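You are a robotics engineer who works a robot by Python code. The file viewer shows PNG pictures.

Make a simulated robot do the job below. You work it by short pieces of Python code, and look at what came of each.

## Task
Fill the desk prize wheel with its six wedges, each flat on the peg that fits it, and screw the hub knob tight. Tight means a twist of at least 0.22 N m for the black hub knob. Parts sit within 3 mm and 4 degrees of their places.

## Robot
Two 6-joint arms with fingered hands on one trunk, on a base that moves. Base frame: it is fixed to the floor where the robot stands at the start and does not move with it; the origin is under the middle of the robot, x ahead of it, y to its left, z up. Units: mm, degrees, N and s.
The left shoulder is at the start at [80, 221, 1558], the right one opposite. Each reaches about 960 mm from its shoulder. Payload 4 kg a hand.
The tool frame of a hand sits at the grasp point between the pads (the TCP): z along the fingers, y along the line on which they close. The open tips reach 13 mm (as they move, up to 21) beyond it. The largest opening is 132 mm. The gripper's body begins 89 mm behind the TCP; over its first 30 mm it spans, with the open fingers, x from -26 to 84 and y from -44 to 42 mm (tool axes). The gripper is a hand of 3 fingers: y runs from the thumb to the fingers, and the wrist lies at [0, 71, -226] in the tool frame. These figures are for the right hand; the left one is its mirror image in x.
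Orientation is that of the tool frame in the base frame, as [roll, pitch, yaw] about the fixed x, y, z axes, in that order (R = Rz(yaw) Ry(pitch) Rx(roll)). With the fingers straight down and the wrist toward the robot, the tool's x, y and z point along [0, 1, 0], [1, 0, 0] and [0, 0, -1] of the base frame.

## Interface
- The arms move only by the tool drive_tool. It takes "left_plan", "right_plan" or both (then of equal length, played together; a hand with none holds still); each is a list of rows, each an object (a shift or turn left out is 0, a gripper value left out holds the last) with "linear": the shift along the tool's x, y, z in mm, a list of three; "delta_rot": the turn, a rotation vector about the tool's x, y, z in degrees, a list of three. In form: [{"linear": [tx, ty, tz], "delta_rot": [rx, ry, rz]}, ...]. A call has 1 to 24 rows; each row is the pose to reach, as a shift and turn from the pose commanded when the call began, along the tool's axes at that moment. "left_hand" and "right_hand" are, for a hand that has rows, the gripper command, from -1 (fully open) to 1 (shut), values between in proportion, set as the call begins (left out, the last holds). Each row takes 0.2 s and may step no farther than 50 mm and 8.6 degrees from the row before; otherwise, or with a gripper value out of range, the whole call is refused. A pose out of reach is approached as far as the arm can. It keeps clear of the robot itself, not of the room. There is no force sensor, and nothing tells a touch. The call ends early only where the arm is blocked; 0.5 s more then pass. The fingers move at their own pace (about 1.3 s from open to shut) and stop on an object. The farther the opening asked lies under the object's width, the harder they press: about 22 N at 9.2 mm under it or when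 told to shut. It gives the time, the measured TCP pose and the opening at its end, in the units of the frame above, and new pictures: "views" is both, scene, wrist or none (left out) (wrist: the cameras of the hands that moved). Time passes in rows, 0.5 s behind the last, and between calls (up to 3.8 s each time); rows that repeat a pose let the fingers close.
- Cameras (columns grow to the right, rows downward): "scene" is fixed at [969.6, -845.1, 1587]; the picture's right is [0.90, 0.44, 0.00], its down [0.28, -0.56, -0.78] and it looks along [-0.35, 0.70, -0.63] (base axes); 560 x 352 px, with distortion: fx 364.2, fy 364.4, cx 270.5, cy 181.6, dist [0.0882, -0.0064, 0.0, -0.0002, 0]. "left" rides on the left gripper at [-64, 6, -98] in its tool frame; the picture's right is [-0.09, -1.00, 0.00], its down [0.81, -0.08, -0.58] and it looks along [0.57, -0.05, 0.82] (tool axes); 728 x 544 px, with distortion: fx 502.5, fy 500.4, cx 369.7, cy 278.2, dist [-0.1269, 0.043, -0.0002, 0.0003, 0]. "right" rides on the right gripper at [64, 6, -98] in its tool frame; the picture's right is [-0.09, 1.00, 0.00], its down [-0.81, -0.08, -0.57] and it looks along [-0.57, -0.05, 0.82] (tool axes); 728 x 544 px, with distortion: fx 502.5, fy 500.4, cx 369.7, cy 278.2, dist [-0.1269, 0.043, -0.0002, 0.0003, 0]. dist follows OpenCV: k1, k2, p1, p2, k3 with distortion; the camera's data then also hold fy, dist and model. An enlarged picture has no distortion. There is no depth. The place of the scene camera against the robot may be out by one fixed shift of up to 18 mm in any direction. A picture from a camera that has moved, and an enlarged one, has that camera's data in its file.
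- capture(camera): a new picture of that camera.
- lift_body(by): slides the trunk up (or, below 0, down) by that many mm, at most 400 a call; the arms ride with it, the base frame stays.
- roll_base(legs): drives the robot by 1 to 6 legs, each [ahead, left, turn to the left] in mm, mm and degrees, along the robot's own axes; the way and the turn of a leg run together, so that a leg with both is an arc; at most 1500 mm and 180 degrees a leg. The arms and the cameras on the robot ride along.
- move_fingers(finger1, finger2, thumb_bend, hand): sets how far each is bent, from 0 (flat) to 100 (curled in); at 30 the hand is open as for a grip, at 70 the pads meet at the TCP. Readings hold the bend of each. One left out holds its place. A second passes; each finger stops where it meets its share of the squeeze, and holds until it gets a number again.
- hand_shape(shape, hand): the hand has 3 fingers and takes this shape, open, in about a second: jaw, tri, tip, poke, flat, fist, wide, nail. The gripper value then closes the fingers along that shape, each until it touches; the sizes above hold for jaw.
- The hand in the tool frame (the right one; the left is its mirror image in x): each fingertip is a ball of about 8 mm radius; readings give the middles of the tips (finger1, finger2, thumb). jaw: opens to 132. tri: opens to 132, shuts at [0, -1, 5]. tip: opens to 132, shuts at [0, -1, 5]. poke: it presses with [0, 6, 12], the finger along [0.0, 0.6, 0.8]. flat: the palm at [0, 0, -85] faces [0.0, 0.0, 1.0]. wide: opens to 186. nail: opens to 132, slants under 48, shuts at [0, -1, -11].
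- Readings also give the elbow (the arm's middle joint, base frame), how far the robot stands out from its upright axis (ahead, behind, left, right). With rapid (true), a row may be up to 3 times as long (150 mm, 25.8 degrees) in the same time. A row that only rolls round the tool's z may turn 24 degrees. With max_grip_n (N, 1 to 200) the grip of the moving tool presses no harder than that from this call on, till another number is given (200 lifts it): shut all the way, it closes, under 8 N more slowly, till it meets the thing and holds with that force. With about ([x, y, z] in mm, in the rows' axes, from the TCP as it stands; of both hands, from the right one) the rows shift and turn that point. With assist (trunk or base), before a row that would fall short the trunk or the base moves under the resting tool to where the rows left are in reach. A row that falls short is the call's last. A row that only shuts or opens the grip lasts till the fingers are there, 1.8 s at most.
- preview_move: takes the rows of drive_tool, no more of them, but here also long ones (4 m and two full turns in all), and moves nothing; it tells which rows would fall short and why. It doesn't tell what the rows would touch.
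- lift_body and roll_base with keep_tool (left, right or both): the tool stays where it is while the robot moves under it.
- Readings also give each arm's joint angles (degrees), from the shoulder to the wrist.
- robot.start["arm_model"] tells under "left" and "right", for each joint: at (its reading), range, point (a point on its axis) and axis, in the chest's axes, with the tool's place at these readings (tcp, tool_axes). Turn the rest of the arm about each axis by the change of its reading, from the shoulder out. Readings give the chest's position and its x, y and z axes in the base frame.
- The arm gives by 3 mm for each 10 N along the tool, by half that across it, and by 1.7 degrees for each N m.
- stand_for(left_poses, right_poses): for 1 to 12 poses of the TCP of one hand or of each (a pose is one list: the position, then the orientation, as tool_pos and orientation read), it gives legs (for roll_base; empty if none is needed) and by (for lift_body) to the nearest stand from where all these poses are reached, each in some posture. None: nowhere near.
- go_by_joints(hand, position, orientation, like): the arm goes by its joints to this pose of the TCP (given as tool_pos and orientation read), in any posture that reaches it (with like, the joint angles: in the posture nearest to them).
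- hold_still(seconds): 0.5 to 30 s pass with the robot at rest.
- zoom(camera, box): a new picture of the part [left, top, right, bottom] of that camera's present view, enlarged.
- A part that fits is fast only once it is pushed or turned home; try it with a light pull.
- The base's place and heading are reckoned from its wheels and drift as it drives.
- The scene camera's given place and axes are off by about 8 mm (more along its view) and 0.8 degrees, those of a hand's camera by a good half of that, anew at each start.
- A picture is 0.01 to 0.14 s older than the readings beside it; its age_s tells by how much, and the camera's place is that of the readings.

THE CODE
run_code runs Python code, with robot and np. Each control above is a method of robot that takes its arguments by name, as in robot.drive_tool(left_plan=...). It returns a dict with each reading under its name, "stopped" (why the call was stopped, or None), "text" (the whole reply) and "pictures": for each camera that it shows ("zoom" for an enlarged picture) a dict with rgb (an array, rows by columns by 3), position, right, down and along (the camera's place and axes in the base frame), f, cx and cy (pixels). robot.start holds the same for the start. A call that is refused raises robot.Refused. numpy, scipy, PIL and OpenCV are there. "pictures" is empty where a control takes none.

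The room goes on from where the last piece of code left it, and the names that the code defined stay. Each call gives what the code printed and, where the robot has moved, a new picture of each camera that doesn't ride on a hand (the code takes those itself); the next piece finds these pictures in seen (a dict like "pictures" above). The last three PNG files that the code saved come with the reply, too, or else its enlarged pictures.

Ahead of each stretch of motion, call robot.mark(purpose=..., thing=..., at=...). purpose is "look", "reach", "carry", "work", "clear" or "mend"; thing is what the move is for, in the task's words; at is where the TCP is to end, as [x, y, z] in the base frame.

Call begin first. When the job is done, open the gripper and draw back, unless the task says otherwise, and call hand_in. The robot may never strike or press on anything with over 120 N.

Request:
begin()

```text
The code runs in /workdir/runs/start0.
time_s: 0.0
left_tool_pos: [503.1, 569.9, 983.4]
left_orientation: [-179.8, 0.0, 90.0]
left_opening: 131.9
left_shape: jaw
left_bend: [30.0, 30.0, 30.0]
left_fingertips: [[-12.0, 74.4, 4.8], [12.2, 75.0, 4.7], [-0.4, -75.3, 4.0]]
left_joint angles: [35.4, 39.2, 0.0, 43.6, -24.2, -115.1, -39.4]
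left_elbow: [296.8, 373.3, 1293.9]
right_tool_pos: [459.4, -617.5, 941.6]
right_orientation: [-179.9, 0.0, 90.0]
right_opening: 131.8
right_shape: jaw
right_bend: [30.0, 30.0, 30.0]
right_fingertips: [[12.2, 73.9, 5.1], [-12.4, 74.7, 4.6], [0.9, -74.8, 4.3]]
right_joint angles: [41.6, 42.7, 0.0, 29.7, -25.9, -103.0, -40.5]
right_elbow: [291.6, -408.7, 1309.4]
trunk travel left (down, up): [-811.0, 29.0]
robot x, y, heading: [1.5, 0.4, -0.1]
stands out: [640.0, 290.0, 625.0, 672.0]
chest position: [5.1, 0.5, 1557.7]
chest axes: [[1.0, 0.0, -0.0029], [0.0, 1.0, 0.0002], [0.0029, -0.0002, 1.0]]
at 0 s; pictures: scene
```

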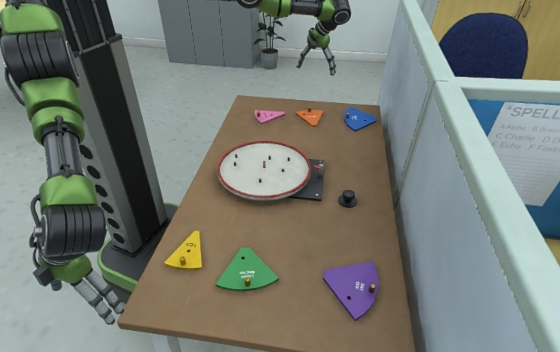

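```python
import numpy as np, cv2
from PIL import Image
s=robot.start
print(s.keys())
for k,v in s['pictures'].items():
    print(k,{a:b for a,b in v.items() if a!='rgb'})
print(s['arm_model'])
z=robot.zoom(camera='scene',box=[200,120,340,208])
print(z['text'])
print({a:b for a,b in z['pictures']['zoom'].items() if a!='rgb'}, z['pictures']['zoom']['rgb'].shape)
Z1=z['pictures']['zoom']
z=robot.zoom(camera='scene',box=[235,85,395,150]);Z2=z['pictures']['zoom']
z=robot.zoom(camera='scene',box=[150,215,300,310]);Z3=z['pictures']['zoom']
```

```text
dict_keys(['stopped', 'text', 'time_s', 'left_tool_pos', 'left_orientation', 'left_opening', 'left_shape', 'left_bend', 'left_fingertips', 'left_joint angles', 'left_elbow', 'right_tool_pos', 'right_orientation', 'right_opening', 'right_shape', 'right_bend', 'right_fingertips', 'right_joint angles', 'right_elbow', 'trunk travel left (down, up)', 'robot x, y, heading', 'stands out', 'chest position', 'chest axes', 'pictures', 'arm_model'])
scene {'position': array([ 969.6, -845.1, 1587. ]), 'right': array([0.8962, 0.4436, 0.    ]), 'down': array([ 0.2788, -0.5633, -0.7778]), 'along': array([-0.3451,  0.697 , -0.6285]), 'f': 364.2, 'cx': 270.5, 'cy': 181.6, 'fy': 364.4, 'dist': array([ 0.0882, -0.0064,  0.    , -0.0002,  0.    ]), 'model': 'radial', 'age_s': 0.05}
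right {'position': array([ 465.8, -553.5, 1039.3]), 'right': array([ 9.957e-01, -9.250e-02,  1.000e-04]), 'down': array([-0.0757, -0.8148,  0.5748]), 'along': array([-0.053 , -0.5723, -0.8183]), 'f': 502.5, 'cx': 369.7, 'cy': 278.2, 'fy': 500.4, 'dist': array([-0.1269,  0.043 , -0.0002,  0.0003,  0.    ]), 'model': 'radial', 'age_s': 0.046}
left {'position': array([ 509.4,  503.9, 1081.9]), 'right': array([-0.9959, -0.091 ,  0.001 ]), 'down': array([-0.0738,  0.8137,  0.5766]), 'along': array([-0.0533,  0.5742, -0.8171]), 'f': 502.5, 'cx': 369.7, 'cy': 278.2, 'fy': 500.4, 'dist': array([-0.1269,  0.043 , -0.0002,  0.0003,  0.    ]), 'model': 'radial', 'age_s': 0.048}
{'left': {'at': [35.44, 39.25, 0.0, 43.65, -24.23, -115.09, -39.41], 'range': [[-107.0, 107.0], [-66.0, 124.0], [0.0, 0.0], [2.0, 147.0], [-164.0, 164.0], [-115.0, 115.0], [-172.0, 172.0]], 'point': [[75.1, 221.1, 103.9], [75.4, 221.1, 0.3], [133.7, 262.3, -86.6], [293.4, 375.6, -265.4], [378.2, 435.9, -316.4], [566.4, 569.7, -344.6], [521.6, 569.6, -398.5]], 'axis': [[-0.0029, 0.0002, 1.0], [0.5798, -0.8148, 0.0018], [0.0, 0.0, 0.0], [0.5798, -0.8148, 0.0018], [-0.8089, -0.5753, 0.1214], [0.4886, -0.7725, -0.4057], [0.6392, 0.0005, 0.769]], 'slides': [False, False, False, False, False, False, False], 'tcp': [496.7, 569.6, -570.6], 'tool_axes': [[-0.0004, 1.0, -0.0003], [1.0, 0.0004, 0.0046], [0.0046, -0.0003, -1.0]]}, 'right': {'at': [41.58, 42.73, 0.0, 29.67, -25.88, -103.04, -40.46], 'range': [[-107.0, 107.0], [-66.0, 124.0], [0.0, 0.0], [2.0, 147.0], [-164.0, 164.0], [-115.0, 115.0], [-172.0, 172.0]], 'point': [[75.1, -220.6, 104.0], [75.4, -220.6, 0.4], [132.8, -271.3, -82.1], [287.3, -408.0, -248.7], [357.0, -469.6, -317.7], [523.0, -616.8, -387.5], [478.3, -616.7, -441.4]], 'axis': [[0.0029, -0.0002,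 -1.0], [-0.6637, -0.748, -0.0018], [0.0, 0.0, 0.0], [-0.6637, -0.748, -0.0018], [0.7139, -0.6327, -0.3002], [-0.4996, -0.7605, 0.4148], [-0.6391, 0.0004, -0.7691]], 'slides': [False, False, False, False, False, False, False], 'tcp': [453.4, -616.7, -613.5], 'tool_axes': [[0.0007, 1.0, 0.0], [1.0, -0.0007, 0.0047], [0.0047, 0.0, -1.0]]}}
3.99 times; it has an f, cx and cy of its own
{'position': array([ 969.6, -845.1, 1587. ]), 'right': array([0.8962, 0.4436, 0.    ]), 'down': array([ 0.2788, -0.5633, -0.7778]), 'along': array([-0.3451,  0.697 , -0.6285]), 'f': 1452.3, 'cx': 281.8, 'cy': 244.9, 'age_s': 0.05} (350, 560, 3)
at 0 s; pictures: 002_zoom.png, 003_zoom.png, 004_zoom.png
```

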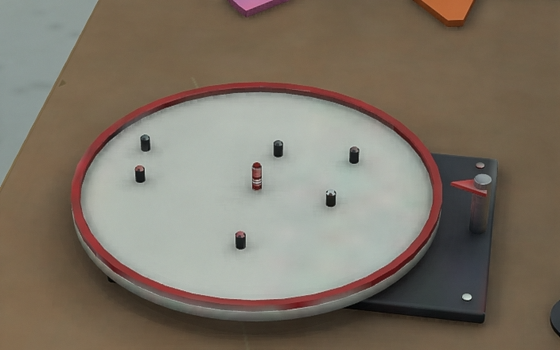

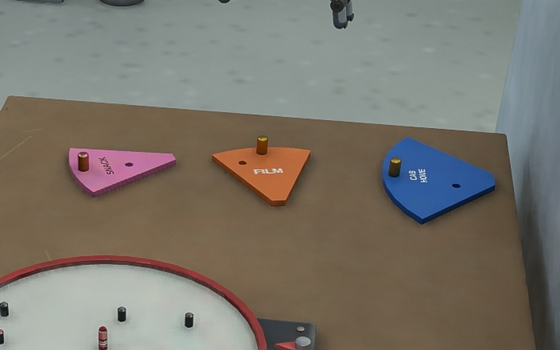

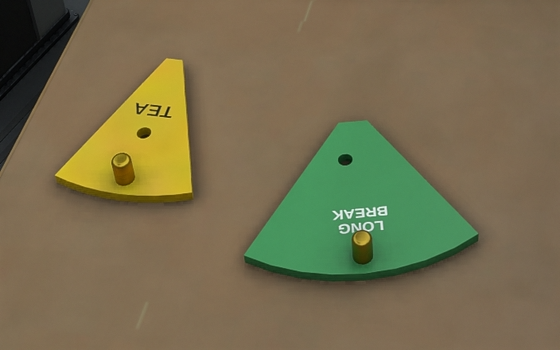

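```python
z=robot.zoom(camera='scene',box=[305,250,400,325]);Z4=z['pictures']['zoom']
z=robot.zoom(camera='scene',box=[290,150,384,215]);Z5=z['pictures']['zoom']
z=robot.zoom(camera='scene',box=[218,140,312,202]);Z6=z['pictures']['zoom']
for Z in (Z4,Z5,Z6): print({a:b for a,b in Z.items() if a in('f','cx','cy')},Z['rgb'].shape)
```

```text
{'f': 1725.4, 'cx': -103.4, 'cy': -319.7} (350, 560, 3)
{'f': 1965.4, 'cx': -76.5, 'cy': 170.0} (350, 560, 3)
{'f': 2058.2, 'cx': 310.9, 'cy': 234.6} (350, 560, 3)
at 0 s; pictures: 005_zoom.png, 006_zoom.png, 007_zoom.png
```

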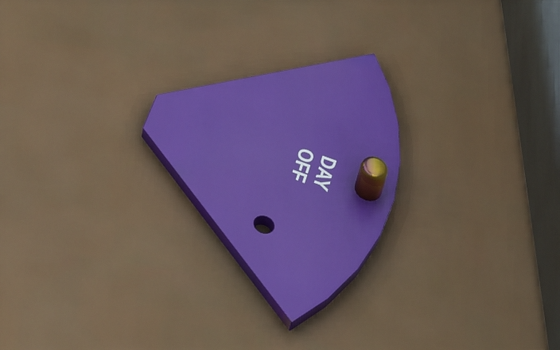

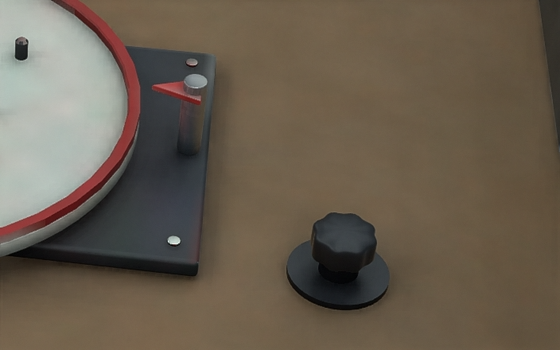

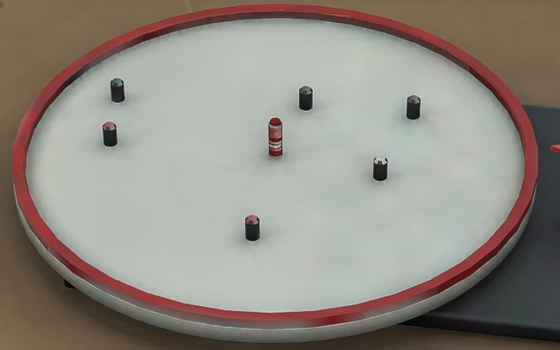

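```python
L0=robot.capture(camera='left')['pictures']['left']
R0=robot.capture(camera='right')['pictures']['right']
Image.fromarray(L0['rgb']).save('L0.png');Image.fromarray(R0['rgb']).save('R0.png')
```

```text
at 0 s; pictures: L0.png, R0.png
```

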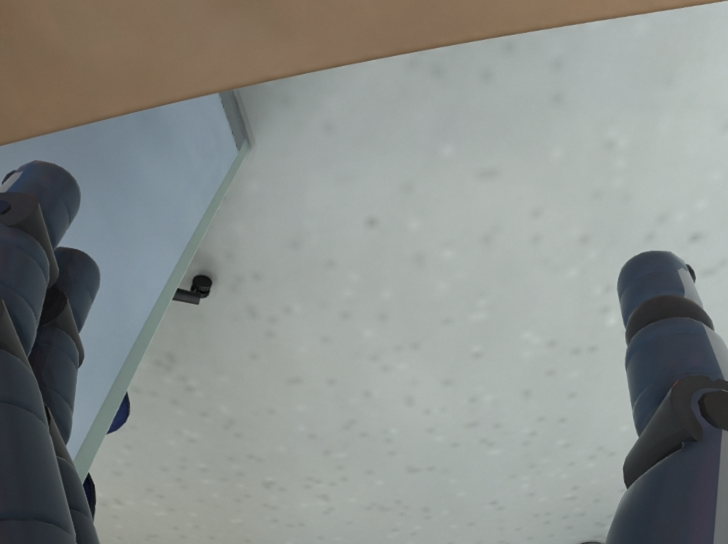

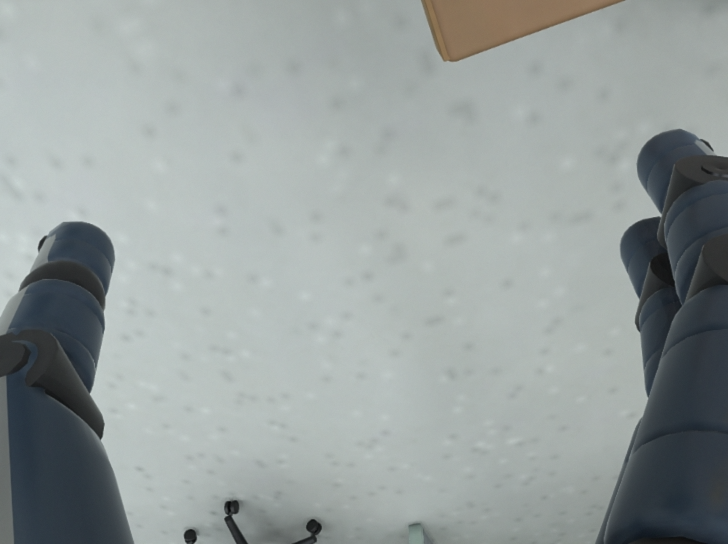

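```python
from scipy.spatial.transform import Rotation as Rot
from scipy.optimize import least_squares
def ray(P,u,v):
    uv=np.array([[[u,v]]],float)
    K=np.array([[P['f'],0,P['cx']],[0,P.get('fy',P['f']),P['cy']],[0,0,1]])
    d=P.get('dist',None)
    if d is not None:
        n=cv2.undistortPointsIter(uv,K,np.array(d,float),None,None,(3,50,1e-10))[0,0]
    else: n=np.array([(u-K[0,2])/K[0,0],(v-K[1,2])/K[1,1]])
    r=np.array(P['right'])*n[0]+np.array(P['down'])*n[1]+np.array(P['along'])
    return np.array(P['position'],float), r/np.linalg.norm(r)
def onz(P,u,v,z):
    o,r=ray(P,u,v); return o+r*(z-o[2])/r[2]
def proj(P,X):
    X=np.atleast_2d(np.array(X,float))-np.array(P['position'])
    M=np.array([P['right'],P['down'],P['along']],float)
    c=np.linalg.solve(M.T,X.T).T
    x=c[:,0]/c[:,2];y=c[:,1]/c[:,2]
    d=P.get('dist',None)
    if d is not None:
        r2=x*x+y*y;k=1+d[0]*r2+d[1]*r2*r2+d[4]*r2**3
        x,y=x*k+2*d[2]*x*y+d[3]*(r2+2*x*x), y*k+d[2]*(r2+2*y*y)+2*d[3]*x*y
    return np.c_[P['f']*x+P['cx'],P.get('fy',P['f'])*y+P['cy']]
def tri(obs):
    A=np.zeros((3,3));b=np.zeros(3);rs=[]
    for P,u,v in obs:
        o,r=ray(P,u,v);M=np.eye(3)-np.outer(r,r);A+=M;b+=M@o;rs.append((o,M))
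    X=np.linalg.solve(A,b)
    return X,[round(float(np.linalg.norm(M@(X-o))),2) for o,M in rs]
np.set_printoptions(precision=2,suppress=True)
S0=robot.start['pictures']['scene']
z=robot.zoom(camera='scene',box=[95,290,189,350]);Z7=z['pictures']['zoom']
z=robot.zoom(camera='right',box=[390,0,520,90]);Z8=z['pictures']['zoom']
print(tri([(S0,118,323),(R0,452,61)]))
```

```text
(array([ 488.97, -598.03,  849.04]), [5.63, 5.63])
at 0 s; pictures: 010_zoom.png, 011_zoom.png
```

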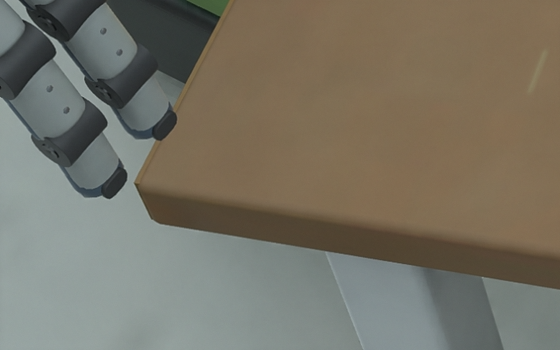

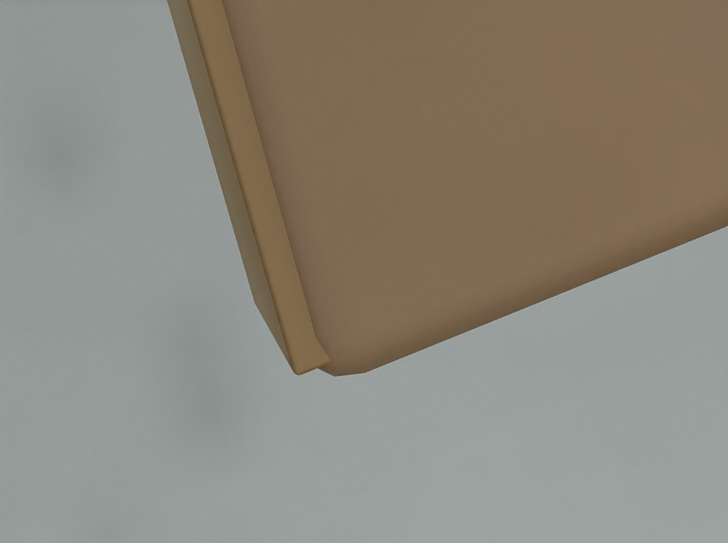

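```python
print(tri([(Z7,136,184),(Z8,298,374)]))
# fingertips check of the scene camera
def pose(r,h):
    p=np.array(r[h+'_tool_pos'],float);R=Rot.from_euler('xyz',r[h+'_orientation'],degrees=True).as_matrix();return p,R
p,R=pose(robot.start,'right')
for t in robot.start['right_fingertips']: print(p+R@np.array(t),proj(Z7,p+R@np.array(t)))
p,R=pose(robot.start,'left')
for t in robot.start['left_fingertips']: print(p+R@np.array(t),proj(Z2,p+R@np.array(t)))
zt=848
for n,P,u,v in [('pink post',Z2,83,168),('orange post',Z2,262,152),('blue post',Z2,395,175),('yellow post',Z3,124,180),('green post',Z3,362,258),('purple',Z4,369,192),('knob',Z5,338,275)]:
    print(n,onz(P,u,v,zt+8))
print(onz(Z6,276,153,zt+40))
for u,v in [(237,96),(380,106),(414,350)]: print(onz(S0,u,v,zt))
```

```text
(array([ 486.01, -597.77,  850.34]), [5.7, 5.7])
[ 533.29 -605.3   936.37] [[177.38 114.71]]
[ 534.09 -629.9   936.87] [[125.21 174.9 ]]
[ 384.59 -616.6   937.43] [[-163.37  -27.15]]
[577.48 557.9  978.34] [[357.88  33.1 ]]
[578.08 582.1  978.44] [[364.91  25.61]]
[427.79 569.5  979.66] [[242.38   6.21]]
pink post [334.39 327.99 856.  ]
orange post [506.75 456.7  856.  ]
blue post [664.77 473.07 856.  ]
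yellow post [ 517.57 -420.91  856.  ]
green post [ 690.8  -404.11  856.  ]
purple [ 955.1  -290.88  856.  ]
knob [815.56 -15.47 856.  ]
[535.29 -12.6  888.  ]
[155.51 458.27 848.  ]
[755.55 643.28 848.  ]
[1062.58 -380.96  848.  ]
at 0 s; pictures: none, as the robot has not moved
```

```python
ZZ={}
def zm(name,cam,box,scale=2):
    P=robot.zoom(camera=cam,box=box)['pictures']['zoom'];ZZ[name]=P
    im=cv2.resize(P['rgb'],None,fx=scale,fy=scale,interpolation=cv2.INTER_CUBIC)
    Image.fromarray(im).save(name+'.png');return P
def cb(u,v,w=56,ar=350/560): return [u-w/2,v-w*ar/2,u+w/2,v+w*ar/2]
for n,u,v in [('pink',269,116),('orange',310,116),('blue',360,119)]:
    P=zm(n,'scene',cb(u,v));print(n,P['f'],P['cx'],P['cy'],P['rgb'].shape)
```

```text
pink 3652.7 295.0 829.9 (350, 560, 3)
orange 3658.1 -115.2 830.4 (350, 560, 3)
blue 3647.5 -608.5 796.8 (350, 560, 3)
at 0 s; pictures: pink.png, orange.png, blue.png
```

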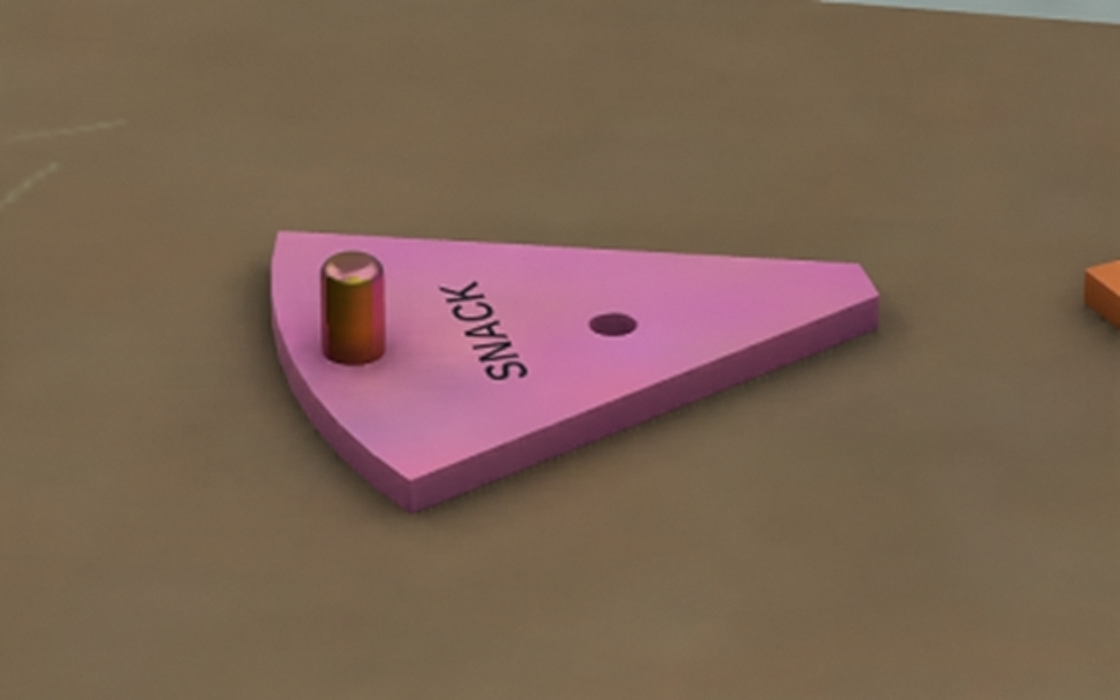

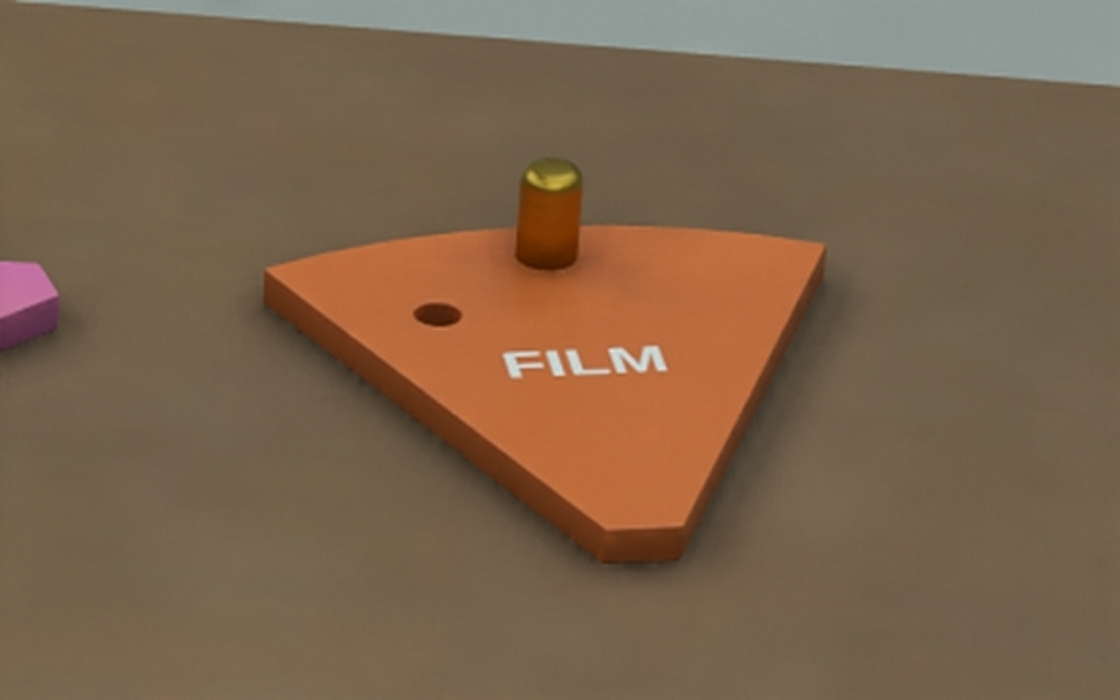

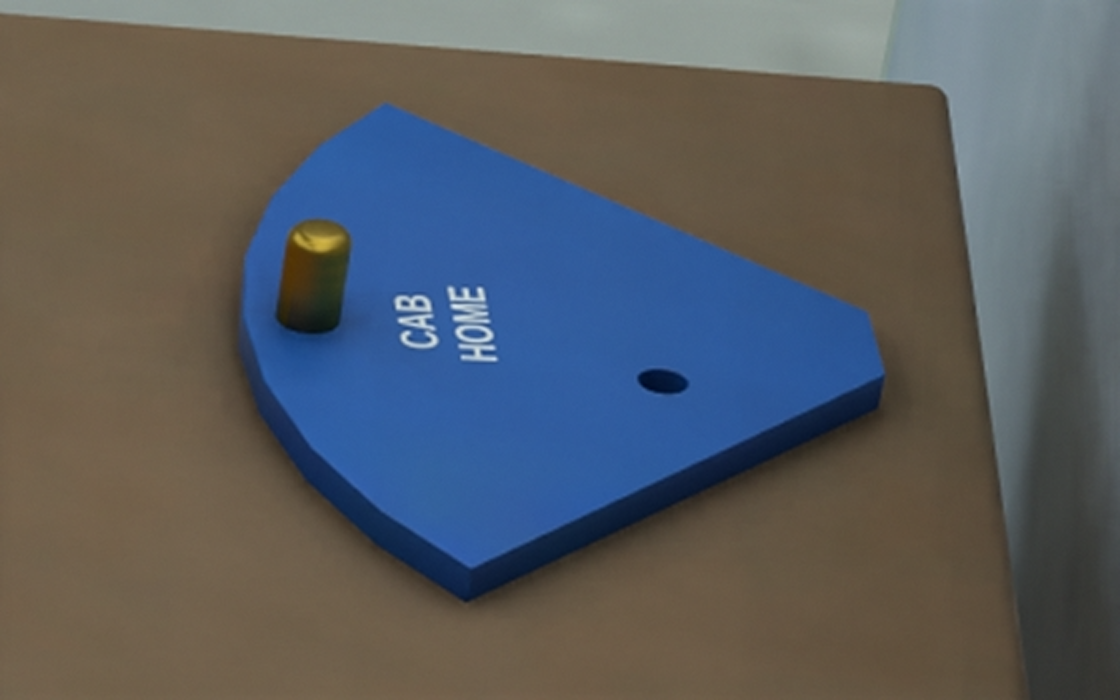

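```python
for n,u,v,w in [('yellow',185,251,70),('green',247,270,80),('purple',351,290,100)]:
    P=zm(n,'scene',cb(u,v,w));print(n,P['f'],P['cx'],P['cy'],P['rgb'].shape)
```

```text
yellow 2920.7 958.7 -376.8 (350, 560, 3)
green 2563.3 444.3 -442.3 (350, 560, 3)
purple 2066.4 -170.6 -431.7 (350, 560, 3)
at 0 s; pictures: yellow.png, green.png, purple.png
```

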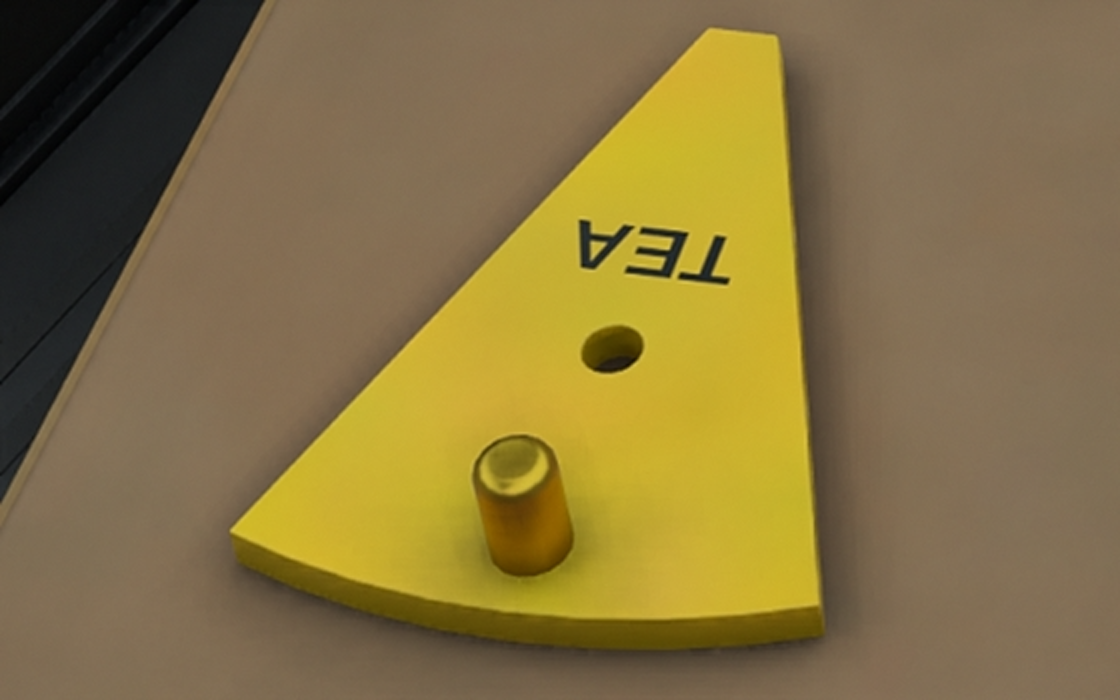

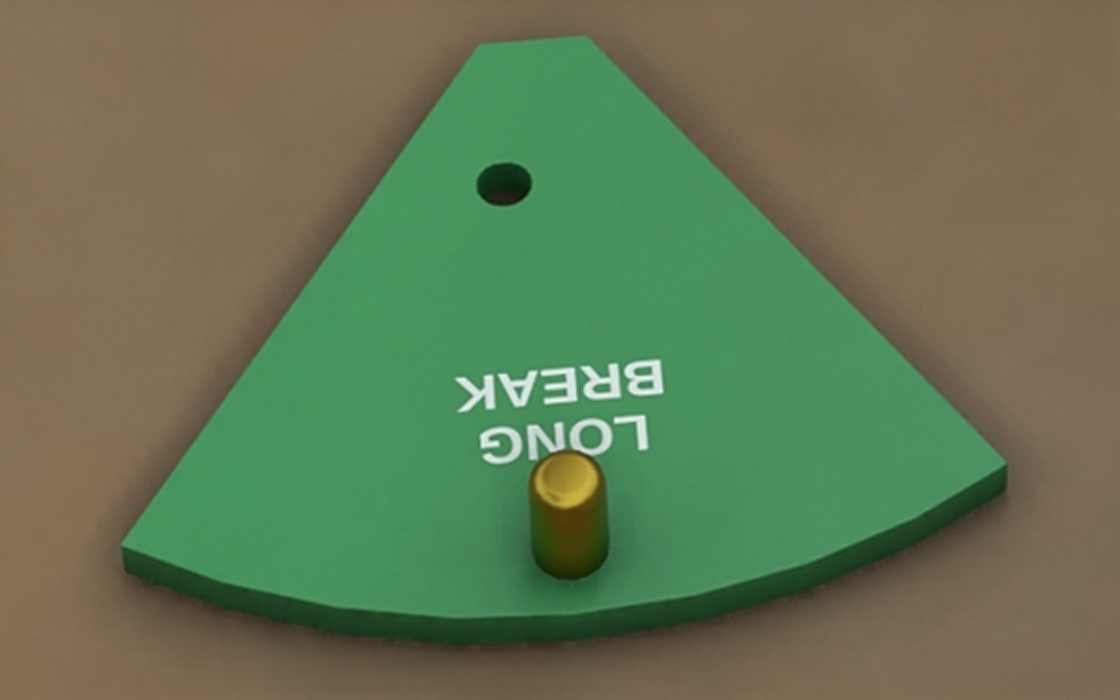

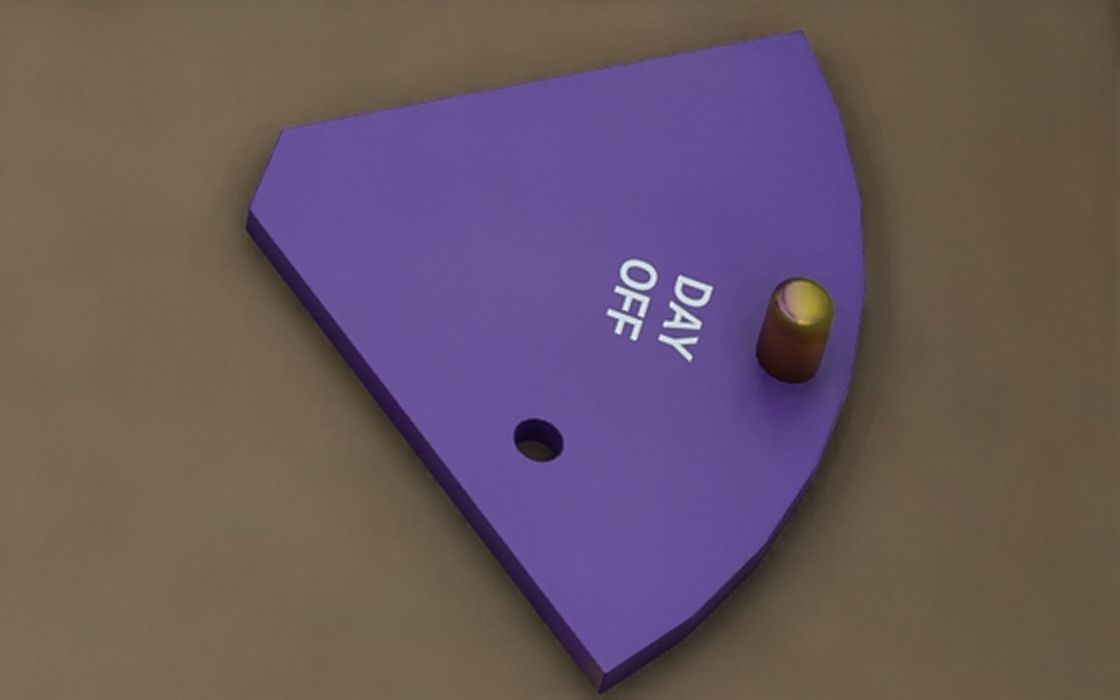

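```python
for n,u,v,w in [('wheelL',249,168,62),('wheelR',280,168,62),('knob',347,198,50)]:
    P=zm(n,'scene',cb(u,v,w));print(n,P['f'],P['cx'],P['cy'],P['rgb'].shape)
```

```text
wheelL 3293.3 473.9 297.6 (350, 560, 3)
wheelR 3293.3 193.9 297.6 (350, 560, 3)
knob 4095.1 -575.9 -9.2 (350, 560, 3)
at 0 s; pictures: wheelL.png, wheelR.png, knob.png
```

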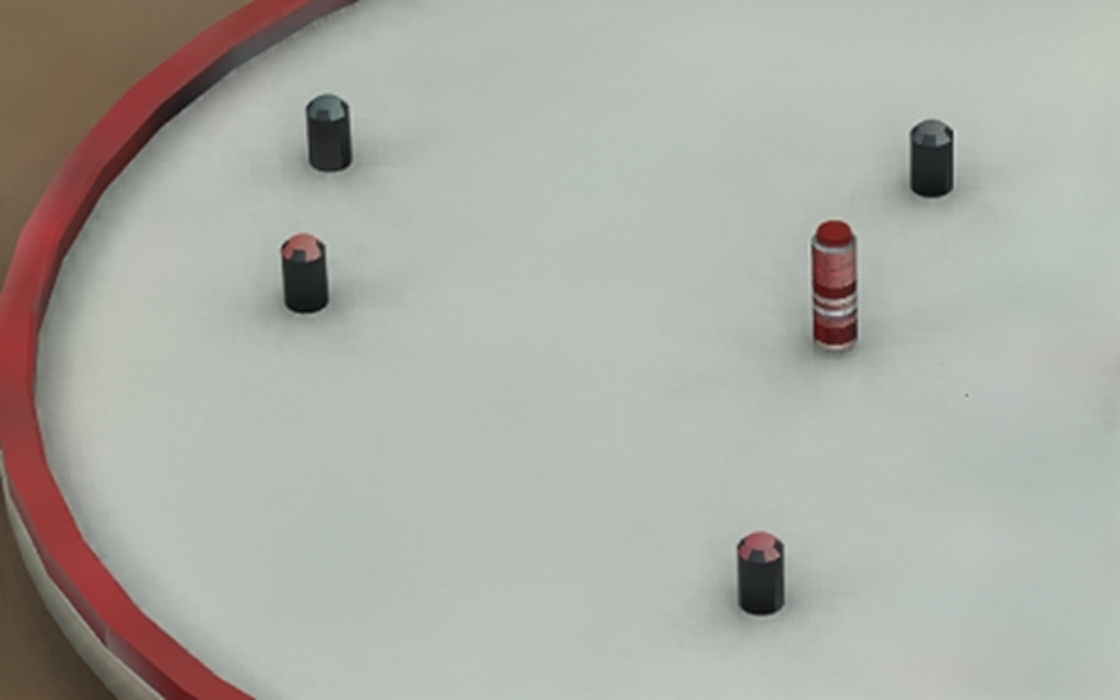

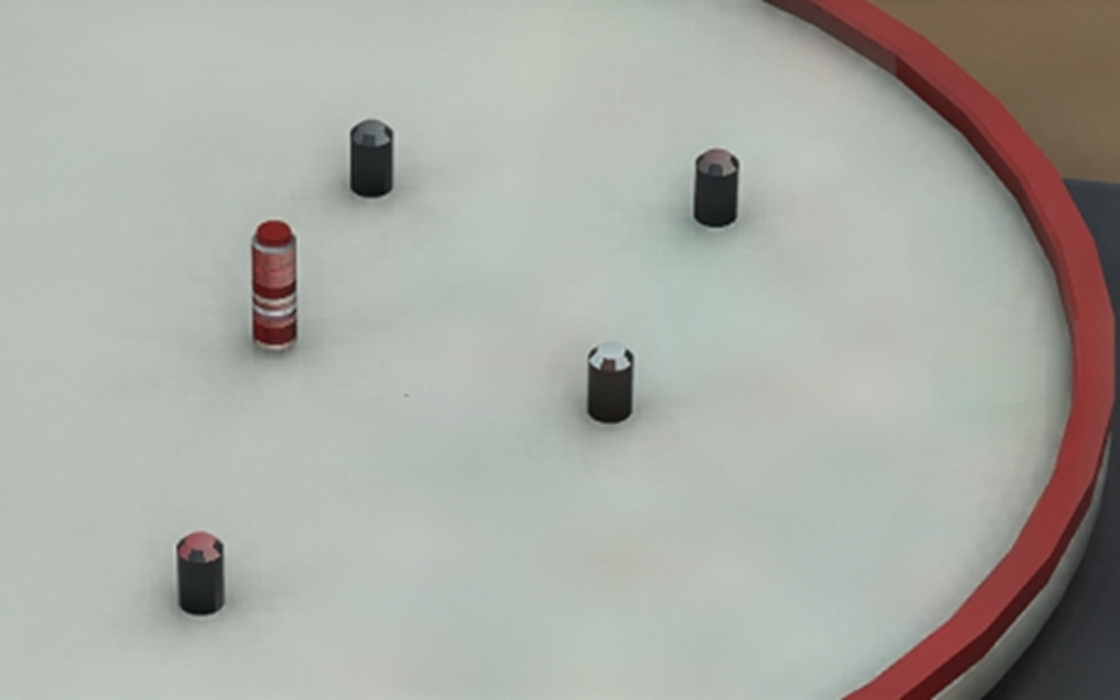

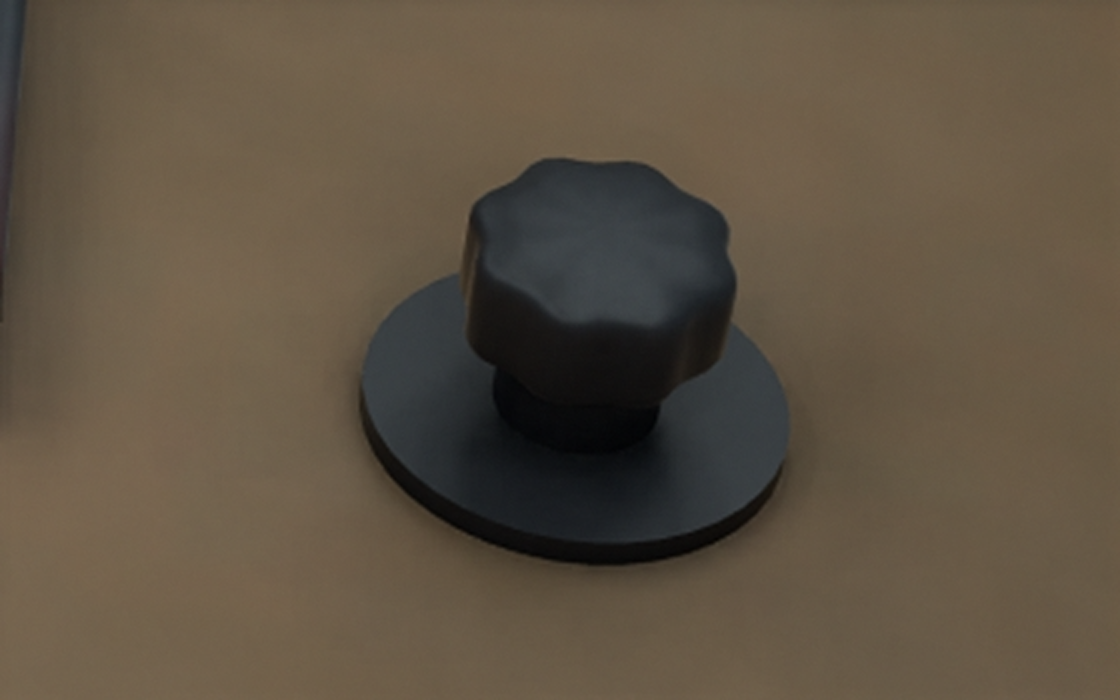

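```python
def h2(u,v,s=2): return ((u+.5)/s-.5,(v+.5)/s-.5)
WP={'pink':dict(o=[(278,232),(411,480)],i=[(859,264),(879,294)],h=(613,324),pb=(353,349),pt=(352,266),low=((411,480),(411,512))),
'orange':dict(o=[(265,270),(825,243)],i=[(606,530),(684,525)],h=(437.5,314.5),pb=(547,254),pt=(551,173),low=((606,530),(604,562))),
'blue':dict(o=[(385,103),(470,568)],i=[(868,311),(884,374)],h=(663,381),pb=(308,317),pt=(319,235),low=((470,568),(466,601))),
'yellow':dict(o=[(231,531),(820,604)],i=[(710,28),(778,36)],h=(612.5,349),pb=(531,541),pt=(514,465),low=((820,604),(824,635))),
'green':dict(o=[(122,545),(1007,462)],i=[(479,44),(586,36)],h=(504,184),pb=(570,546),pt=(567,478),low=((122,545),(126,571))),
'purple':dict(o=[(802,31),(604,673)],i=[(283,129),(249,209)],h=(538.5,440),pb=(790,352),pt=(803,301),low=((604,673),(600,693)))}
def height(P,top,X):
    o,r=ray(P,*top); # height of ray over X
    t=((X[:2]-o[:2])@r[:2])/(r[:2]@r[:2]);return (o+t*r)[2]-X[2]
def wedge_geo(zt):
    G={}
    for n,w in WP.items():
        P=ZZ[n];f=lambda p:onz(P,*h2(*p),zt)
        o=[f(p)[:2] for p in w['o']];i=[f(p)[:2] for p in w['i']];h=f(w['h'])[:2];pb=f(w['pb'])
        d0=o[0]-i[0];d1=o[1]-i[1]
        t=np.linalg.solve(np.c_[d0,-d1],i[1]-i[0]);apex=i[0]+t[0]*d0
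        u0=d0/np.linalg.norm(d0);u1=d1/np.linalg.norm(d1);ax=(u0+u1);ax/=np.linalg.norm(ax);ay=np.array([-ax[1],ax[0]])
        ang=np.degrees(np.arccos(u0@u1));loc=lambda p:np.array([(p[:2]-apex)@ax,(p[:2]-apex)@ay])
        G[n]=dict(apex=apex,th=np.degrees(np.arctan2(ax[1],ax[0])),ang=ang,hole=loc(h),post=loc(pb),postw=pb)
        print(n,'ang %.1f'%ang,'th %.1f'%G[n]['th'],'R',np.array([np.linalg.norm(p-apex) for p in o+i]),'hole',loc(h),'r %.1f a %.1f'%(np.linalg.norm(loc(h)),np.degrees(np.arctan2(*loc(h)[::-1]))),'post',loc(pb),pb,'ph %.1f'%height(P,h2(*w['pt']),pb),'thick %.1f'%height(P,h2(*w['low'][1]),f(w['low'][0])))
    print(sum(g['ang'] for g in G.values()))
    return G
G=wedge_geo(858)
PP={'A':('wheelL',330,160),'B':('wheelL',306,301),'C':('wheelL',931,186),'S':('wheelL',835,339),'F':('wheelL',761,601),'D':('wheelR',716,216),'E':('wheelR',610,410)}
zw=885
pg={k:onz(ZZ[n],*h2(u,v),zw) for k,(n,u,v) in PP.items()}
for k in pg:
    d=pg[k]-pg['S'];print(k,pg[k],'r %.1f a %.1f'%(np.linalg.norm(d),np.degrees(np.arctan2(d[1],d[0]))))
print('peg h',height(ZZ['wheelL'],h2(761,540),pg['F']),'stud h',height(ZZ['wheelL'],h2(834,230),pg['S']))
print('peg d',np.linalg.norm(onz(ZZ['wheelL'],*h2(738,601),zw)-onz(ZZ['wheelL'],*h2(784,601),zw)))
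print('hole d',np.linalg.norm(onz(ZZ['green'],*h2(476,184),858)-onz(ZZ['green'],*h2(532,184),858)))
print('post d',np.linalg.norm(onz(ZZ['green'],*h2(531,546),858)-onz(ZZ['green'],*h2(609,546),858)))
print('rim in',np.linalg.norm(onz(ZZ['wheelL'],*h2(37,345),zw+6)-pg['S']),np.linalg.norm(onz(ZZ['wheelR'],*h2(1073,345),zw+6)-pg['S']))
```

```text
pink ang 45.3 th -137.6 R [139.57 139.53  17.48  17.44] hole [72.45  3.73] r 72.6 a 2.9 post [126.38  -0.9 ] [336.94 323.49 858.  ] ph 18.9 thick -7.2
orange ang 49.4 th 121.7 R [140.9  141.72  18.41  18.94] hole [105.9   26.33] r 109.1 a 14.0 post [129.43  -0.6 ] [507.49 452.58 858.  ] ph 18.6 thick -7.2
blue ang 85.2 th -158.4 R [141.13 141.45  18.82  19.3 ] hole [58.68 19.61] r 61.9 a 18.5 post [127.46  -0.75] [663.66 470.23 858.  ] ph 18.6 thick -7.3
yellow ang 39.9 th -72.0 R [139.2  139.6   17.55  17.68] hole [86.93 -0.11] r 86.9 a -0.1 post [125.98  -0.48] [ 517.97 -420.08  858.  ] ph 18.3 thick -7.5
green ang 64.8 th -57.2 R [140.08 140.23  18.29  18.65] hole [48.71 -6.98] r 49.2 a -8.2 post [126.99  -0.15] [ 691.   -403.42  858.  ] ph 18.7 thick -7.3
purple ang 75.0 th 1.5 R [139.87 140.16  18.89  18.85] hole [ 85.92 -40.55] r 95.0 a -25.3 post [127.31   1.42] [ 954.33 -289.92  858.  ] ph 17.3 thick -7.0
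359.56967872304705
A [424.99  -2.5  885.  ] r 109.1 a 175.9
B [443.46 -42.3  885.  ] r 95.8 a -160.5
C [528.16  39.33 885.  ] r 50.0 a 96.4
S [533.77 -10.33 885.  ] r 0.0 a 0.0
F [556.34 -81.95 885.  ] r 75.1 a -72.5
D [588.83  58.82 885.  ] r 88.4 a 51.5
E [596.02  -2.78 885.  ] r 62.7 a 6.9
peg h 13.189422288374658 stud h 23.895772205095113
peg d 7.79267253525622
hole d 10.072721125228627
post d 13.118478575461017
rim in 141.0687108872304 141.46180490907855
at 0 s; pictures: none, as the robot has not moved
```

```python
zm('col','scene',[0,0,280,352],2)
zm('part','scene',[330,0,560,200],2)
zm('hand','scene',[20,235,140,335],2)
```

```text
at 0 s; pictures: col.png, part.png, hand.png
```

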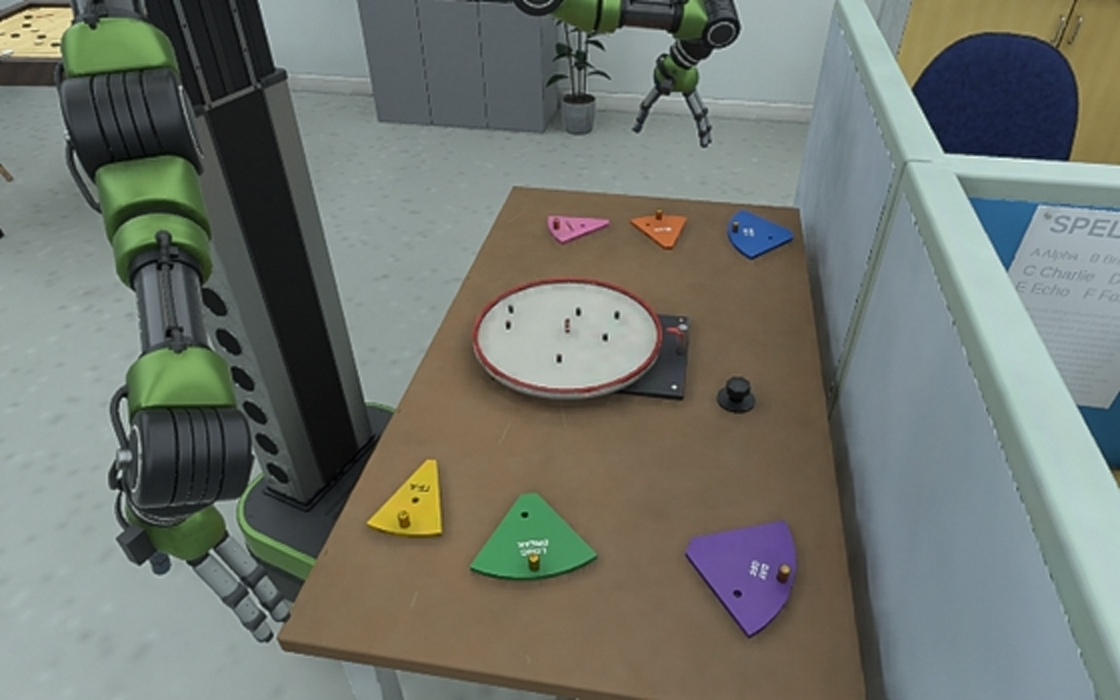

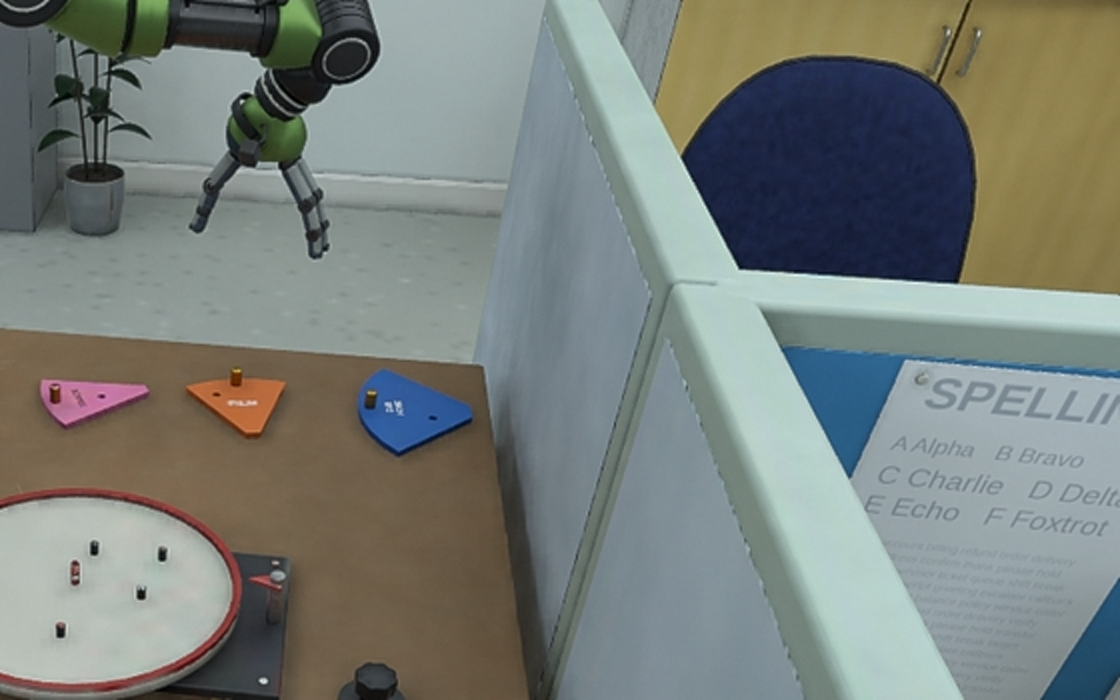

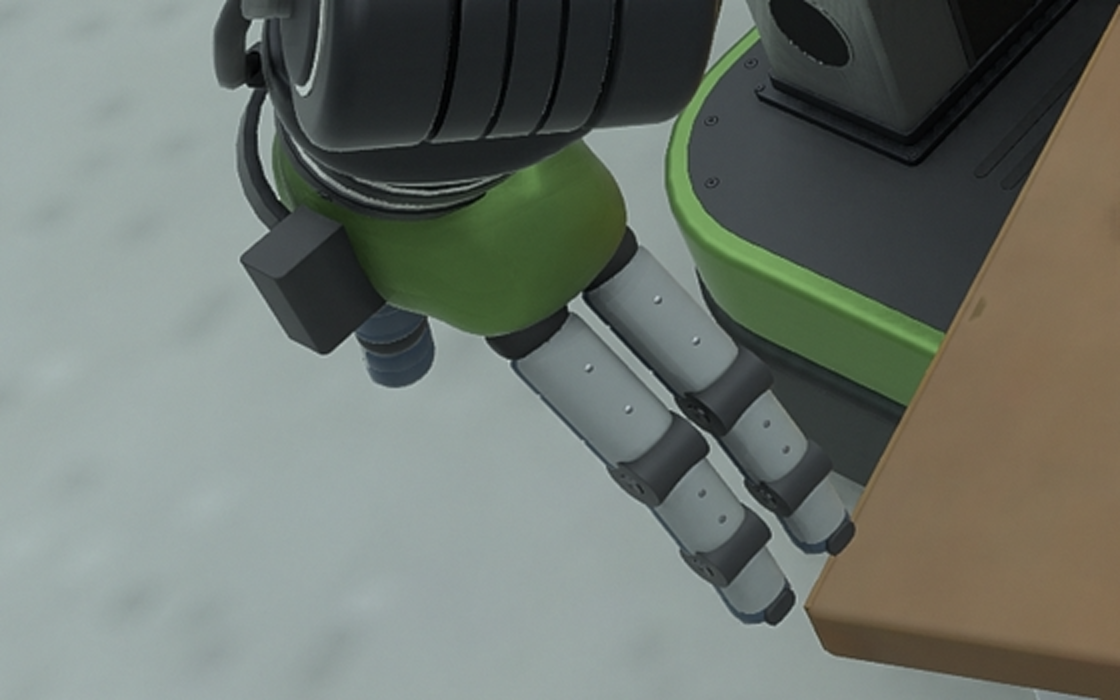

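```python
P=ZZ['col']
e1=onz(P,*h2(280,640),850);e2=onz(P,*h2(513,187),850);e3=onz(P,*h2(799,209),850);e4=onz(P,*h2(862,695),850)
print(e1,e2,e3,e4)
tdir=(e2-e1)[:2];tdir/=np.linalg.norm(tdir);ndir=np.array([tdir[1],-tdir[0]]);print(np.degrees(np.arctan2(ndir[1],ndir[0])))
for e in(e1,e2,e3,e4):print(e[:2]@ndir,e[:2]@tdir)
seam=onz(P,*h2(831,412),850);print('seam',seam,seam[:2]@ndir,height(P,h2(903,163),seam)+850)
for zz in (200,300,400): print('col',zz,onz(P,*h2(305,503),zz),onz(P,*h2(372,440),zz))
AM=robot.start['arm_model']
JI=[0,1,3,4,5,6]
def rotm(a,t):
    K=np.array([[0,-a[2],a[1]],[a[2],0,-a[0]],[-a[1],a[0],0]]);return np.eye(3)+np.sin(t)*K+(1-np.cos(t))*K@K
MD={}
for h in('left','right'):
    m=AM[h];MD[h]=dict(at=np.array(m['at'])[JI],pt=np.array(m['point'])[JI],ax=np.array([np.array(m['axis'][j])/np.linalg.norm(m['axis'][j]) for j in JI]),rng=np.array(m['range'])[JI],tcp=np.array(m['tcp']),R=np.array(m['tool_axes']).T)
def fk(h,q,full=False):
    m=MD[h];R=np.eye(3);t=np.zeros(3);pts=[];axs=[]
    for j in range(6):
        pts.append(R@m['pt'][j]+t);axs.append(R@m['ax'][j])
        Rj=rotm(m['ax'][j],np.radians(q[j]-m['at'][j]));tj=m['pt'][j]-Rj@m['pt'][j]
        t=R@tj+t;R=R@Rj
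    p=R@m['tcp']+t;Rt=R@m['R']
    return (p,Rt,np.array(pts),np.array(axs)) if full else (p,Rt)
def ik(h,p,R,q0,it=40,clip=True):
    q=np.array(q0,float);m=MD[h]
    for k in range(it):
        pc,Rc,pts,axs=fk(h,q,True)
        e=np.r_[p-pc,200*Rot.from_matrix(R@Rc.T).as_rotvec()]
        if np.linalg.norm(e)<0.2:break
        J=np.vstack([np.cross(axs,pc-pts).T,200*axs.T])
        dq=np.degrees(J.T@np.linalg.solve(J@J.T+25*np.eye(6),e));mx=np.abs(dq).max()
        if mx>15:dq*=15/mx
        q=q+dq
        if clip:q=np.clip(q,m['rng'][:,0],m['rng'][:,1])
    return q,np.linalg.norm(e)
def Rd(psi):
    c,s=np.cos(np.radians(psi)),np.sin(np.radians(psi))
    y=np.array([c,s,0]);z=np.array([0,0,-1.]);return np.c_[np.cross(y,z),y,z]
print(Rd(0)); print(fk('right',MD['right']['at']))
```

```text
[ 486.54 -602.47  850.  ] [154.13 460.3  850.  ] [753.16 639.48 850.  ] [1061.48 -385.59  850.  ]
17.368637827273812
284.5046748461443 -720.2357570904985
284.5046748461444 393.2990756651157
909.7126834125228 385.49332904755425
897.979289870791 -684.8800738152133
seam [945.63  28.03 850.  ] 910.8819519199324 1234.7389784702254
col 200 [-146.12  -90.88  200.  ] [-138.04  151.4   200.  ]
col 300 [ -65.68 -145.25  300.  ] [-58.18  79.55 300.  ]
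col 400 [  14.76 -199.63  400.  ] [ 21.68   7.71 400.  ]
[[-0.  1.  0.]
 [ 1.  0.  0.]
 [ 0.  0. -1.]]
(array([ 453.4, -616.7, -613.5]), array([[ 0.,  1.,  0.],
       [ 1., -0.,  0.],
       [ 0.,  0., -1.]]))
at 0 s; pictures: none, as the robot has not moved
```

```python
C0=pg['S'][:2].copy()
TH={'orange':162,'purple':224.5,'pink':284.5,'blue':349.5,'yellow':52,'green':104.5}
HAND={'orange':'left','pink':'left','blue':'left','yellow':'right','green':'right','purple':'right'}
def u2(a): return np.array([np.cos(np.radians(a)),np.sin(np.radians(a))])
def Rz(a): return rotm(np.array([0,0,1.]),np.radians(a))
def tochest(st,p,R):
    x,y,hd,zc=st;M=Rz(-hd);return M@(np.array(p)-np.array([x,y,zc]))-np.array([3.6,0,0]),M@R
def yawrange(h,st,p,marg=6,show=False):
    # sweep heading both ways from start-like branch
    sgn=1 if h=='left' else -1
    ok={}
    ps0=st[2]+ sgn*90
    best=None
    for q0 in ([20,20,70,50,-70,50],[20,20,70,-50,-70,-50],[0,20,70,-50,-70,-90],[0,20,70,50,-70,90]):
        q,e=ik(h,*tochest(st,p,Rd(ps0)),q0)
        if e<1 and q[4]<0 and (best is None or abs(q[3])<abs(best[3])):best=q
    if best is None:return {}
    for d in(10,-10):
        q=best.copy();ps=ps0
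        for k in range(40):
            q,e=ik(h,*tochest(st,p,Rd(ps)),q,it=15,clip=False)
            if e>1 or abs(q[5])>200 or abs(q[3])>200:break
            r=MD[h]['rng'];m=np.min(np.minimum(q-r[:,0],r[:,1]-q))
            ok[round(ps)]=(q.copy(),m)
            ps+=d
    return ok
def rng_s(ok,marg=5):
    ks=sorted(ok);out=[];cur=None
    for k in ks:
        g=ok[k][1]>marg and abs(ok[k][0][4])>12
        if g and cur is None:cur=[k,k]
        elif g:cur[1]=k
        elif cur: out.append(cur);cur=None
    if cur:out.append(cur)
    return out
def stance(nb,tb,zc,hd=17.4):
    xy=nb*ndir+tb*tdir;return (xy[0],xy[1],hd,zc)
for st in [stance(100,-170,1480),stance(160,-170,1500),stance(200,-170,1558)]:
    print(np.array(st))
    for n in TH:
        h=HAND[n];pp=np.r_[G[n]['postw'][:2],872];pl=np.r_[C0+127*u2(TH[n]),910]
        d=(TH[n]-G[n]['th']+180)%360-180
        print(' ',n,h,'d %.0f'%d,'th %.0f'%G[n]['th'],rng_s(yawrange(h,st,pp)),rng_s(yawrange(h,st,pl)))
    print('  knob',rng_s(yawrange('right',st,[815,-15,880])),rng_s(yawrange('right',st,[*C0,925])))
```

```text
[ 146.19 -132.4    17.4  1480.  ]
  orange left d 40 th 122 [[-123, -23], [107, 207]] [[-183, -103], [77, 147]]
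  purple right d -137 th 2 [] [[-113, -33], [147, 217]]
  pink left d 62 th -138 [] [[-193, -113], [47, 137]]
  blue left d 148 th -158 [] [[-183, -83], [57, 147]]
  yellow right d 124 th -72 [] [[-113, -23], [117, 217]]
  green right d 162 th -57 [[-183, -93], [67, 157]] [[-103, -13], [137, 227]]
  knob [[-133, -63]] [[-113, -43], [137, 217]]
[ 203.45 -114.49   17.4  1500.  ]
  orange left d 40 th 122 [[-123, -23], [117, 217]] [[-193, -113], [67, 147]]
  purple right d -137 th 2 [] [[-103, -23], [147, 227]]
  pink left d 62 th -138 [] [[-203, -113], [47, 127]]
  blue left d 148 th -158 [[107, 207]] [[-183, -93], [57, 147]]
  yellow right d 124 th -72 [] [[-113, -23], [127, 217]]
  green right d 162 th -57 [] [[-93, -13], [147, 237]]
  knob [[-133, -13]] [[-113, -33], [147, 227]]
[ 241.63 -102.54   17.4  1558.  ]
  orange left d 40 th 122 [[-113, 7], [97, 217]] [[-203, -103], [37, 137]]
  purple right d -137 th 2 [] [[-93, -3], [147, 237]]
  pink left d 62 th -138 [] [[-203, -103], [27, 127]]
  blue left d 148 th -158 [] [[-193, -83], [37, 147]]
  yellow right d 124 th -72 [] [[-113, -3], [117, 227]]
  green right d 162 th -57 [[-193, -83], [37, 147]] [[-93, 7], [137, 237]]
  knob [[-133, -23]] [[-103, -13], [137, 227]]
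at 0 s; pictures: none, as the robot has not moved
```

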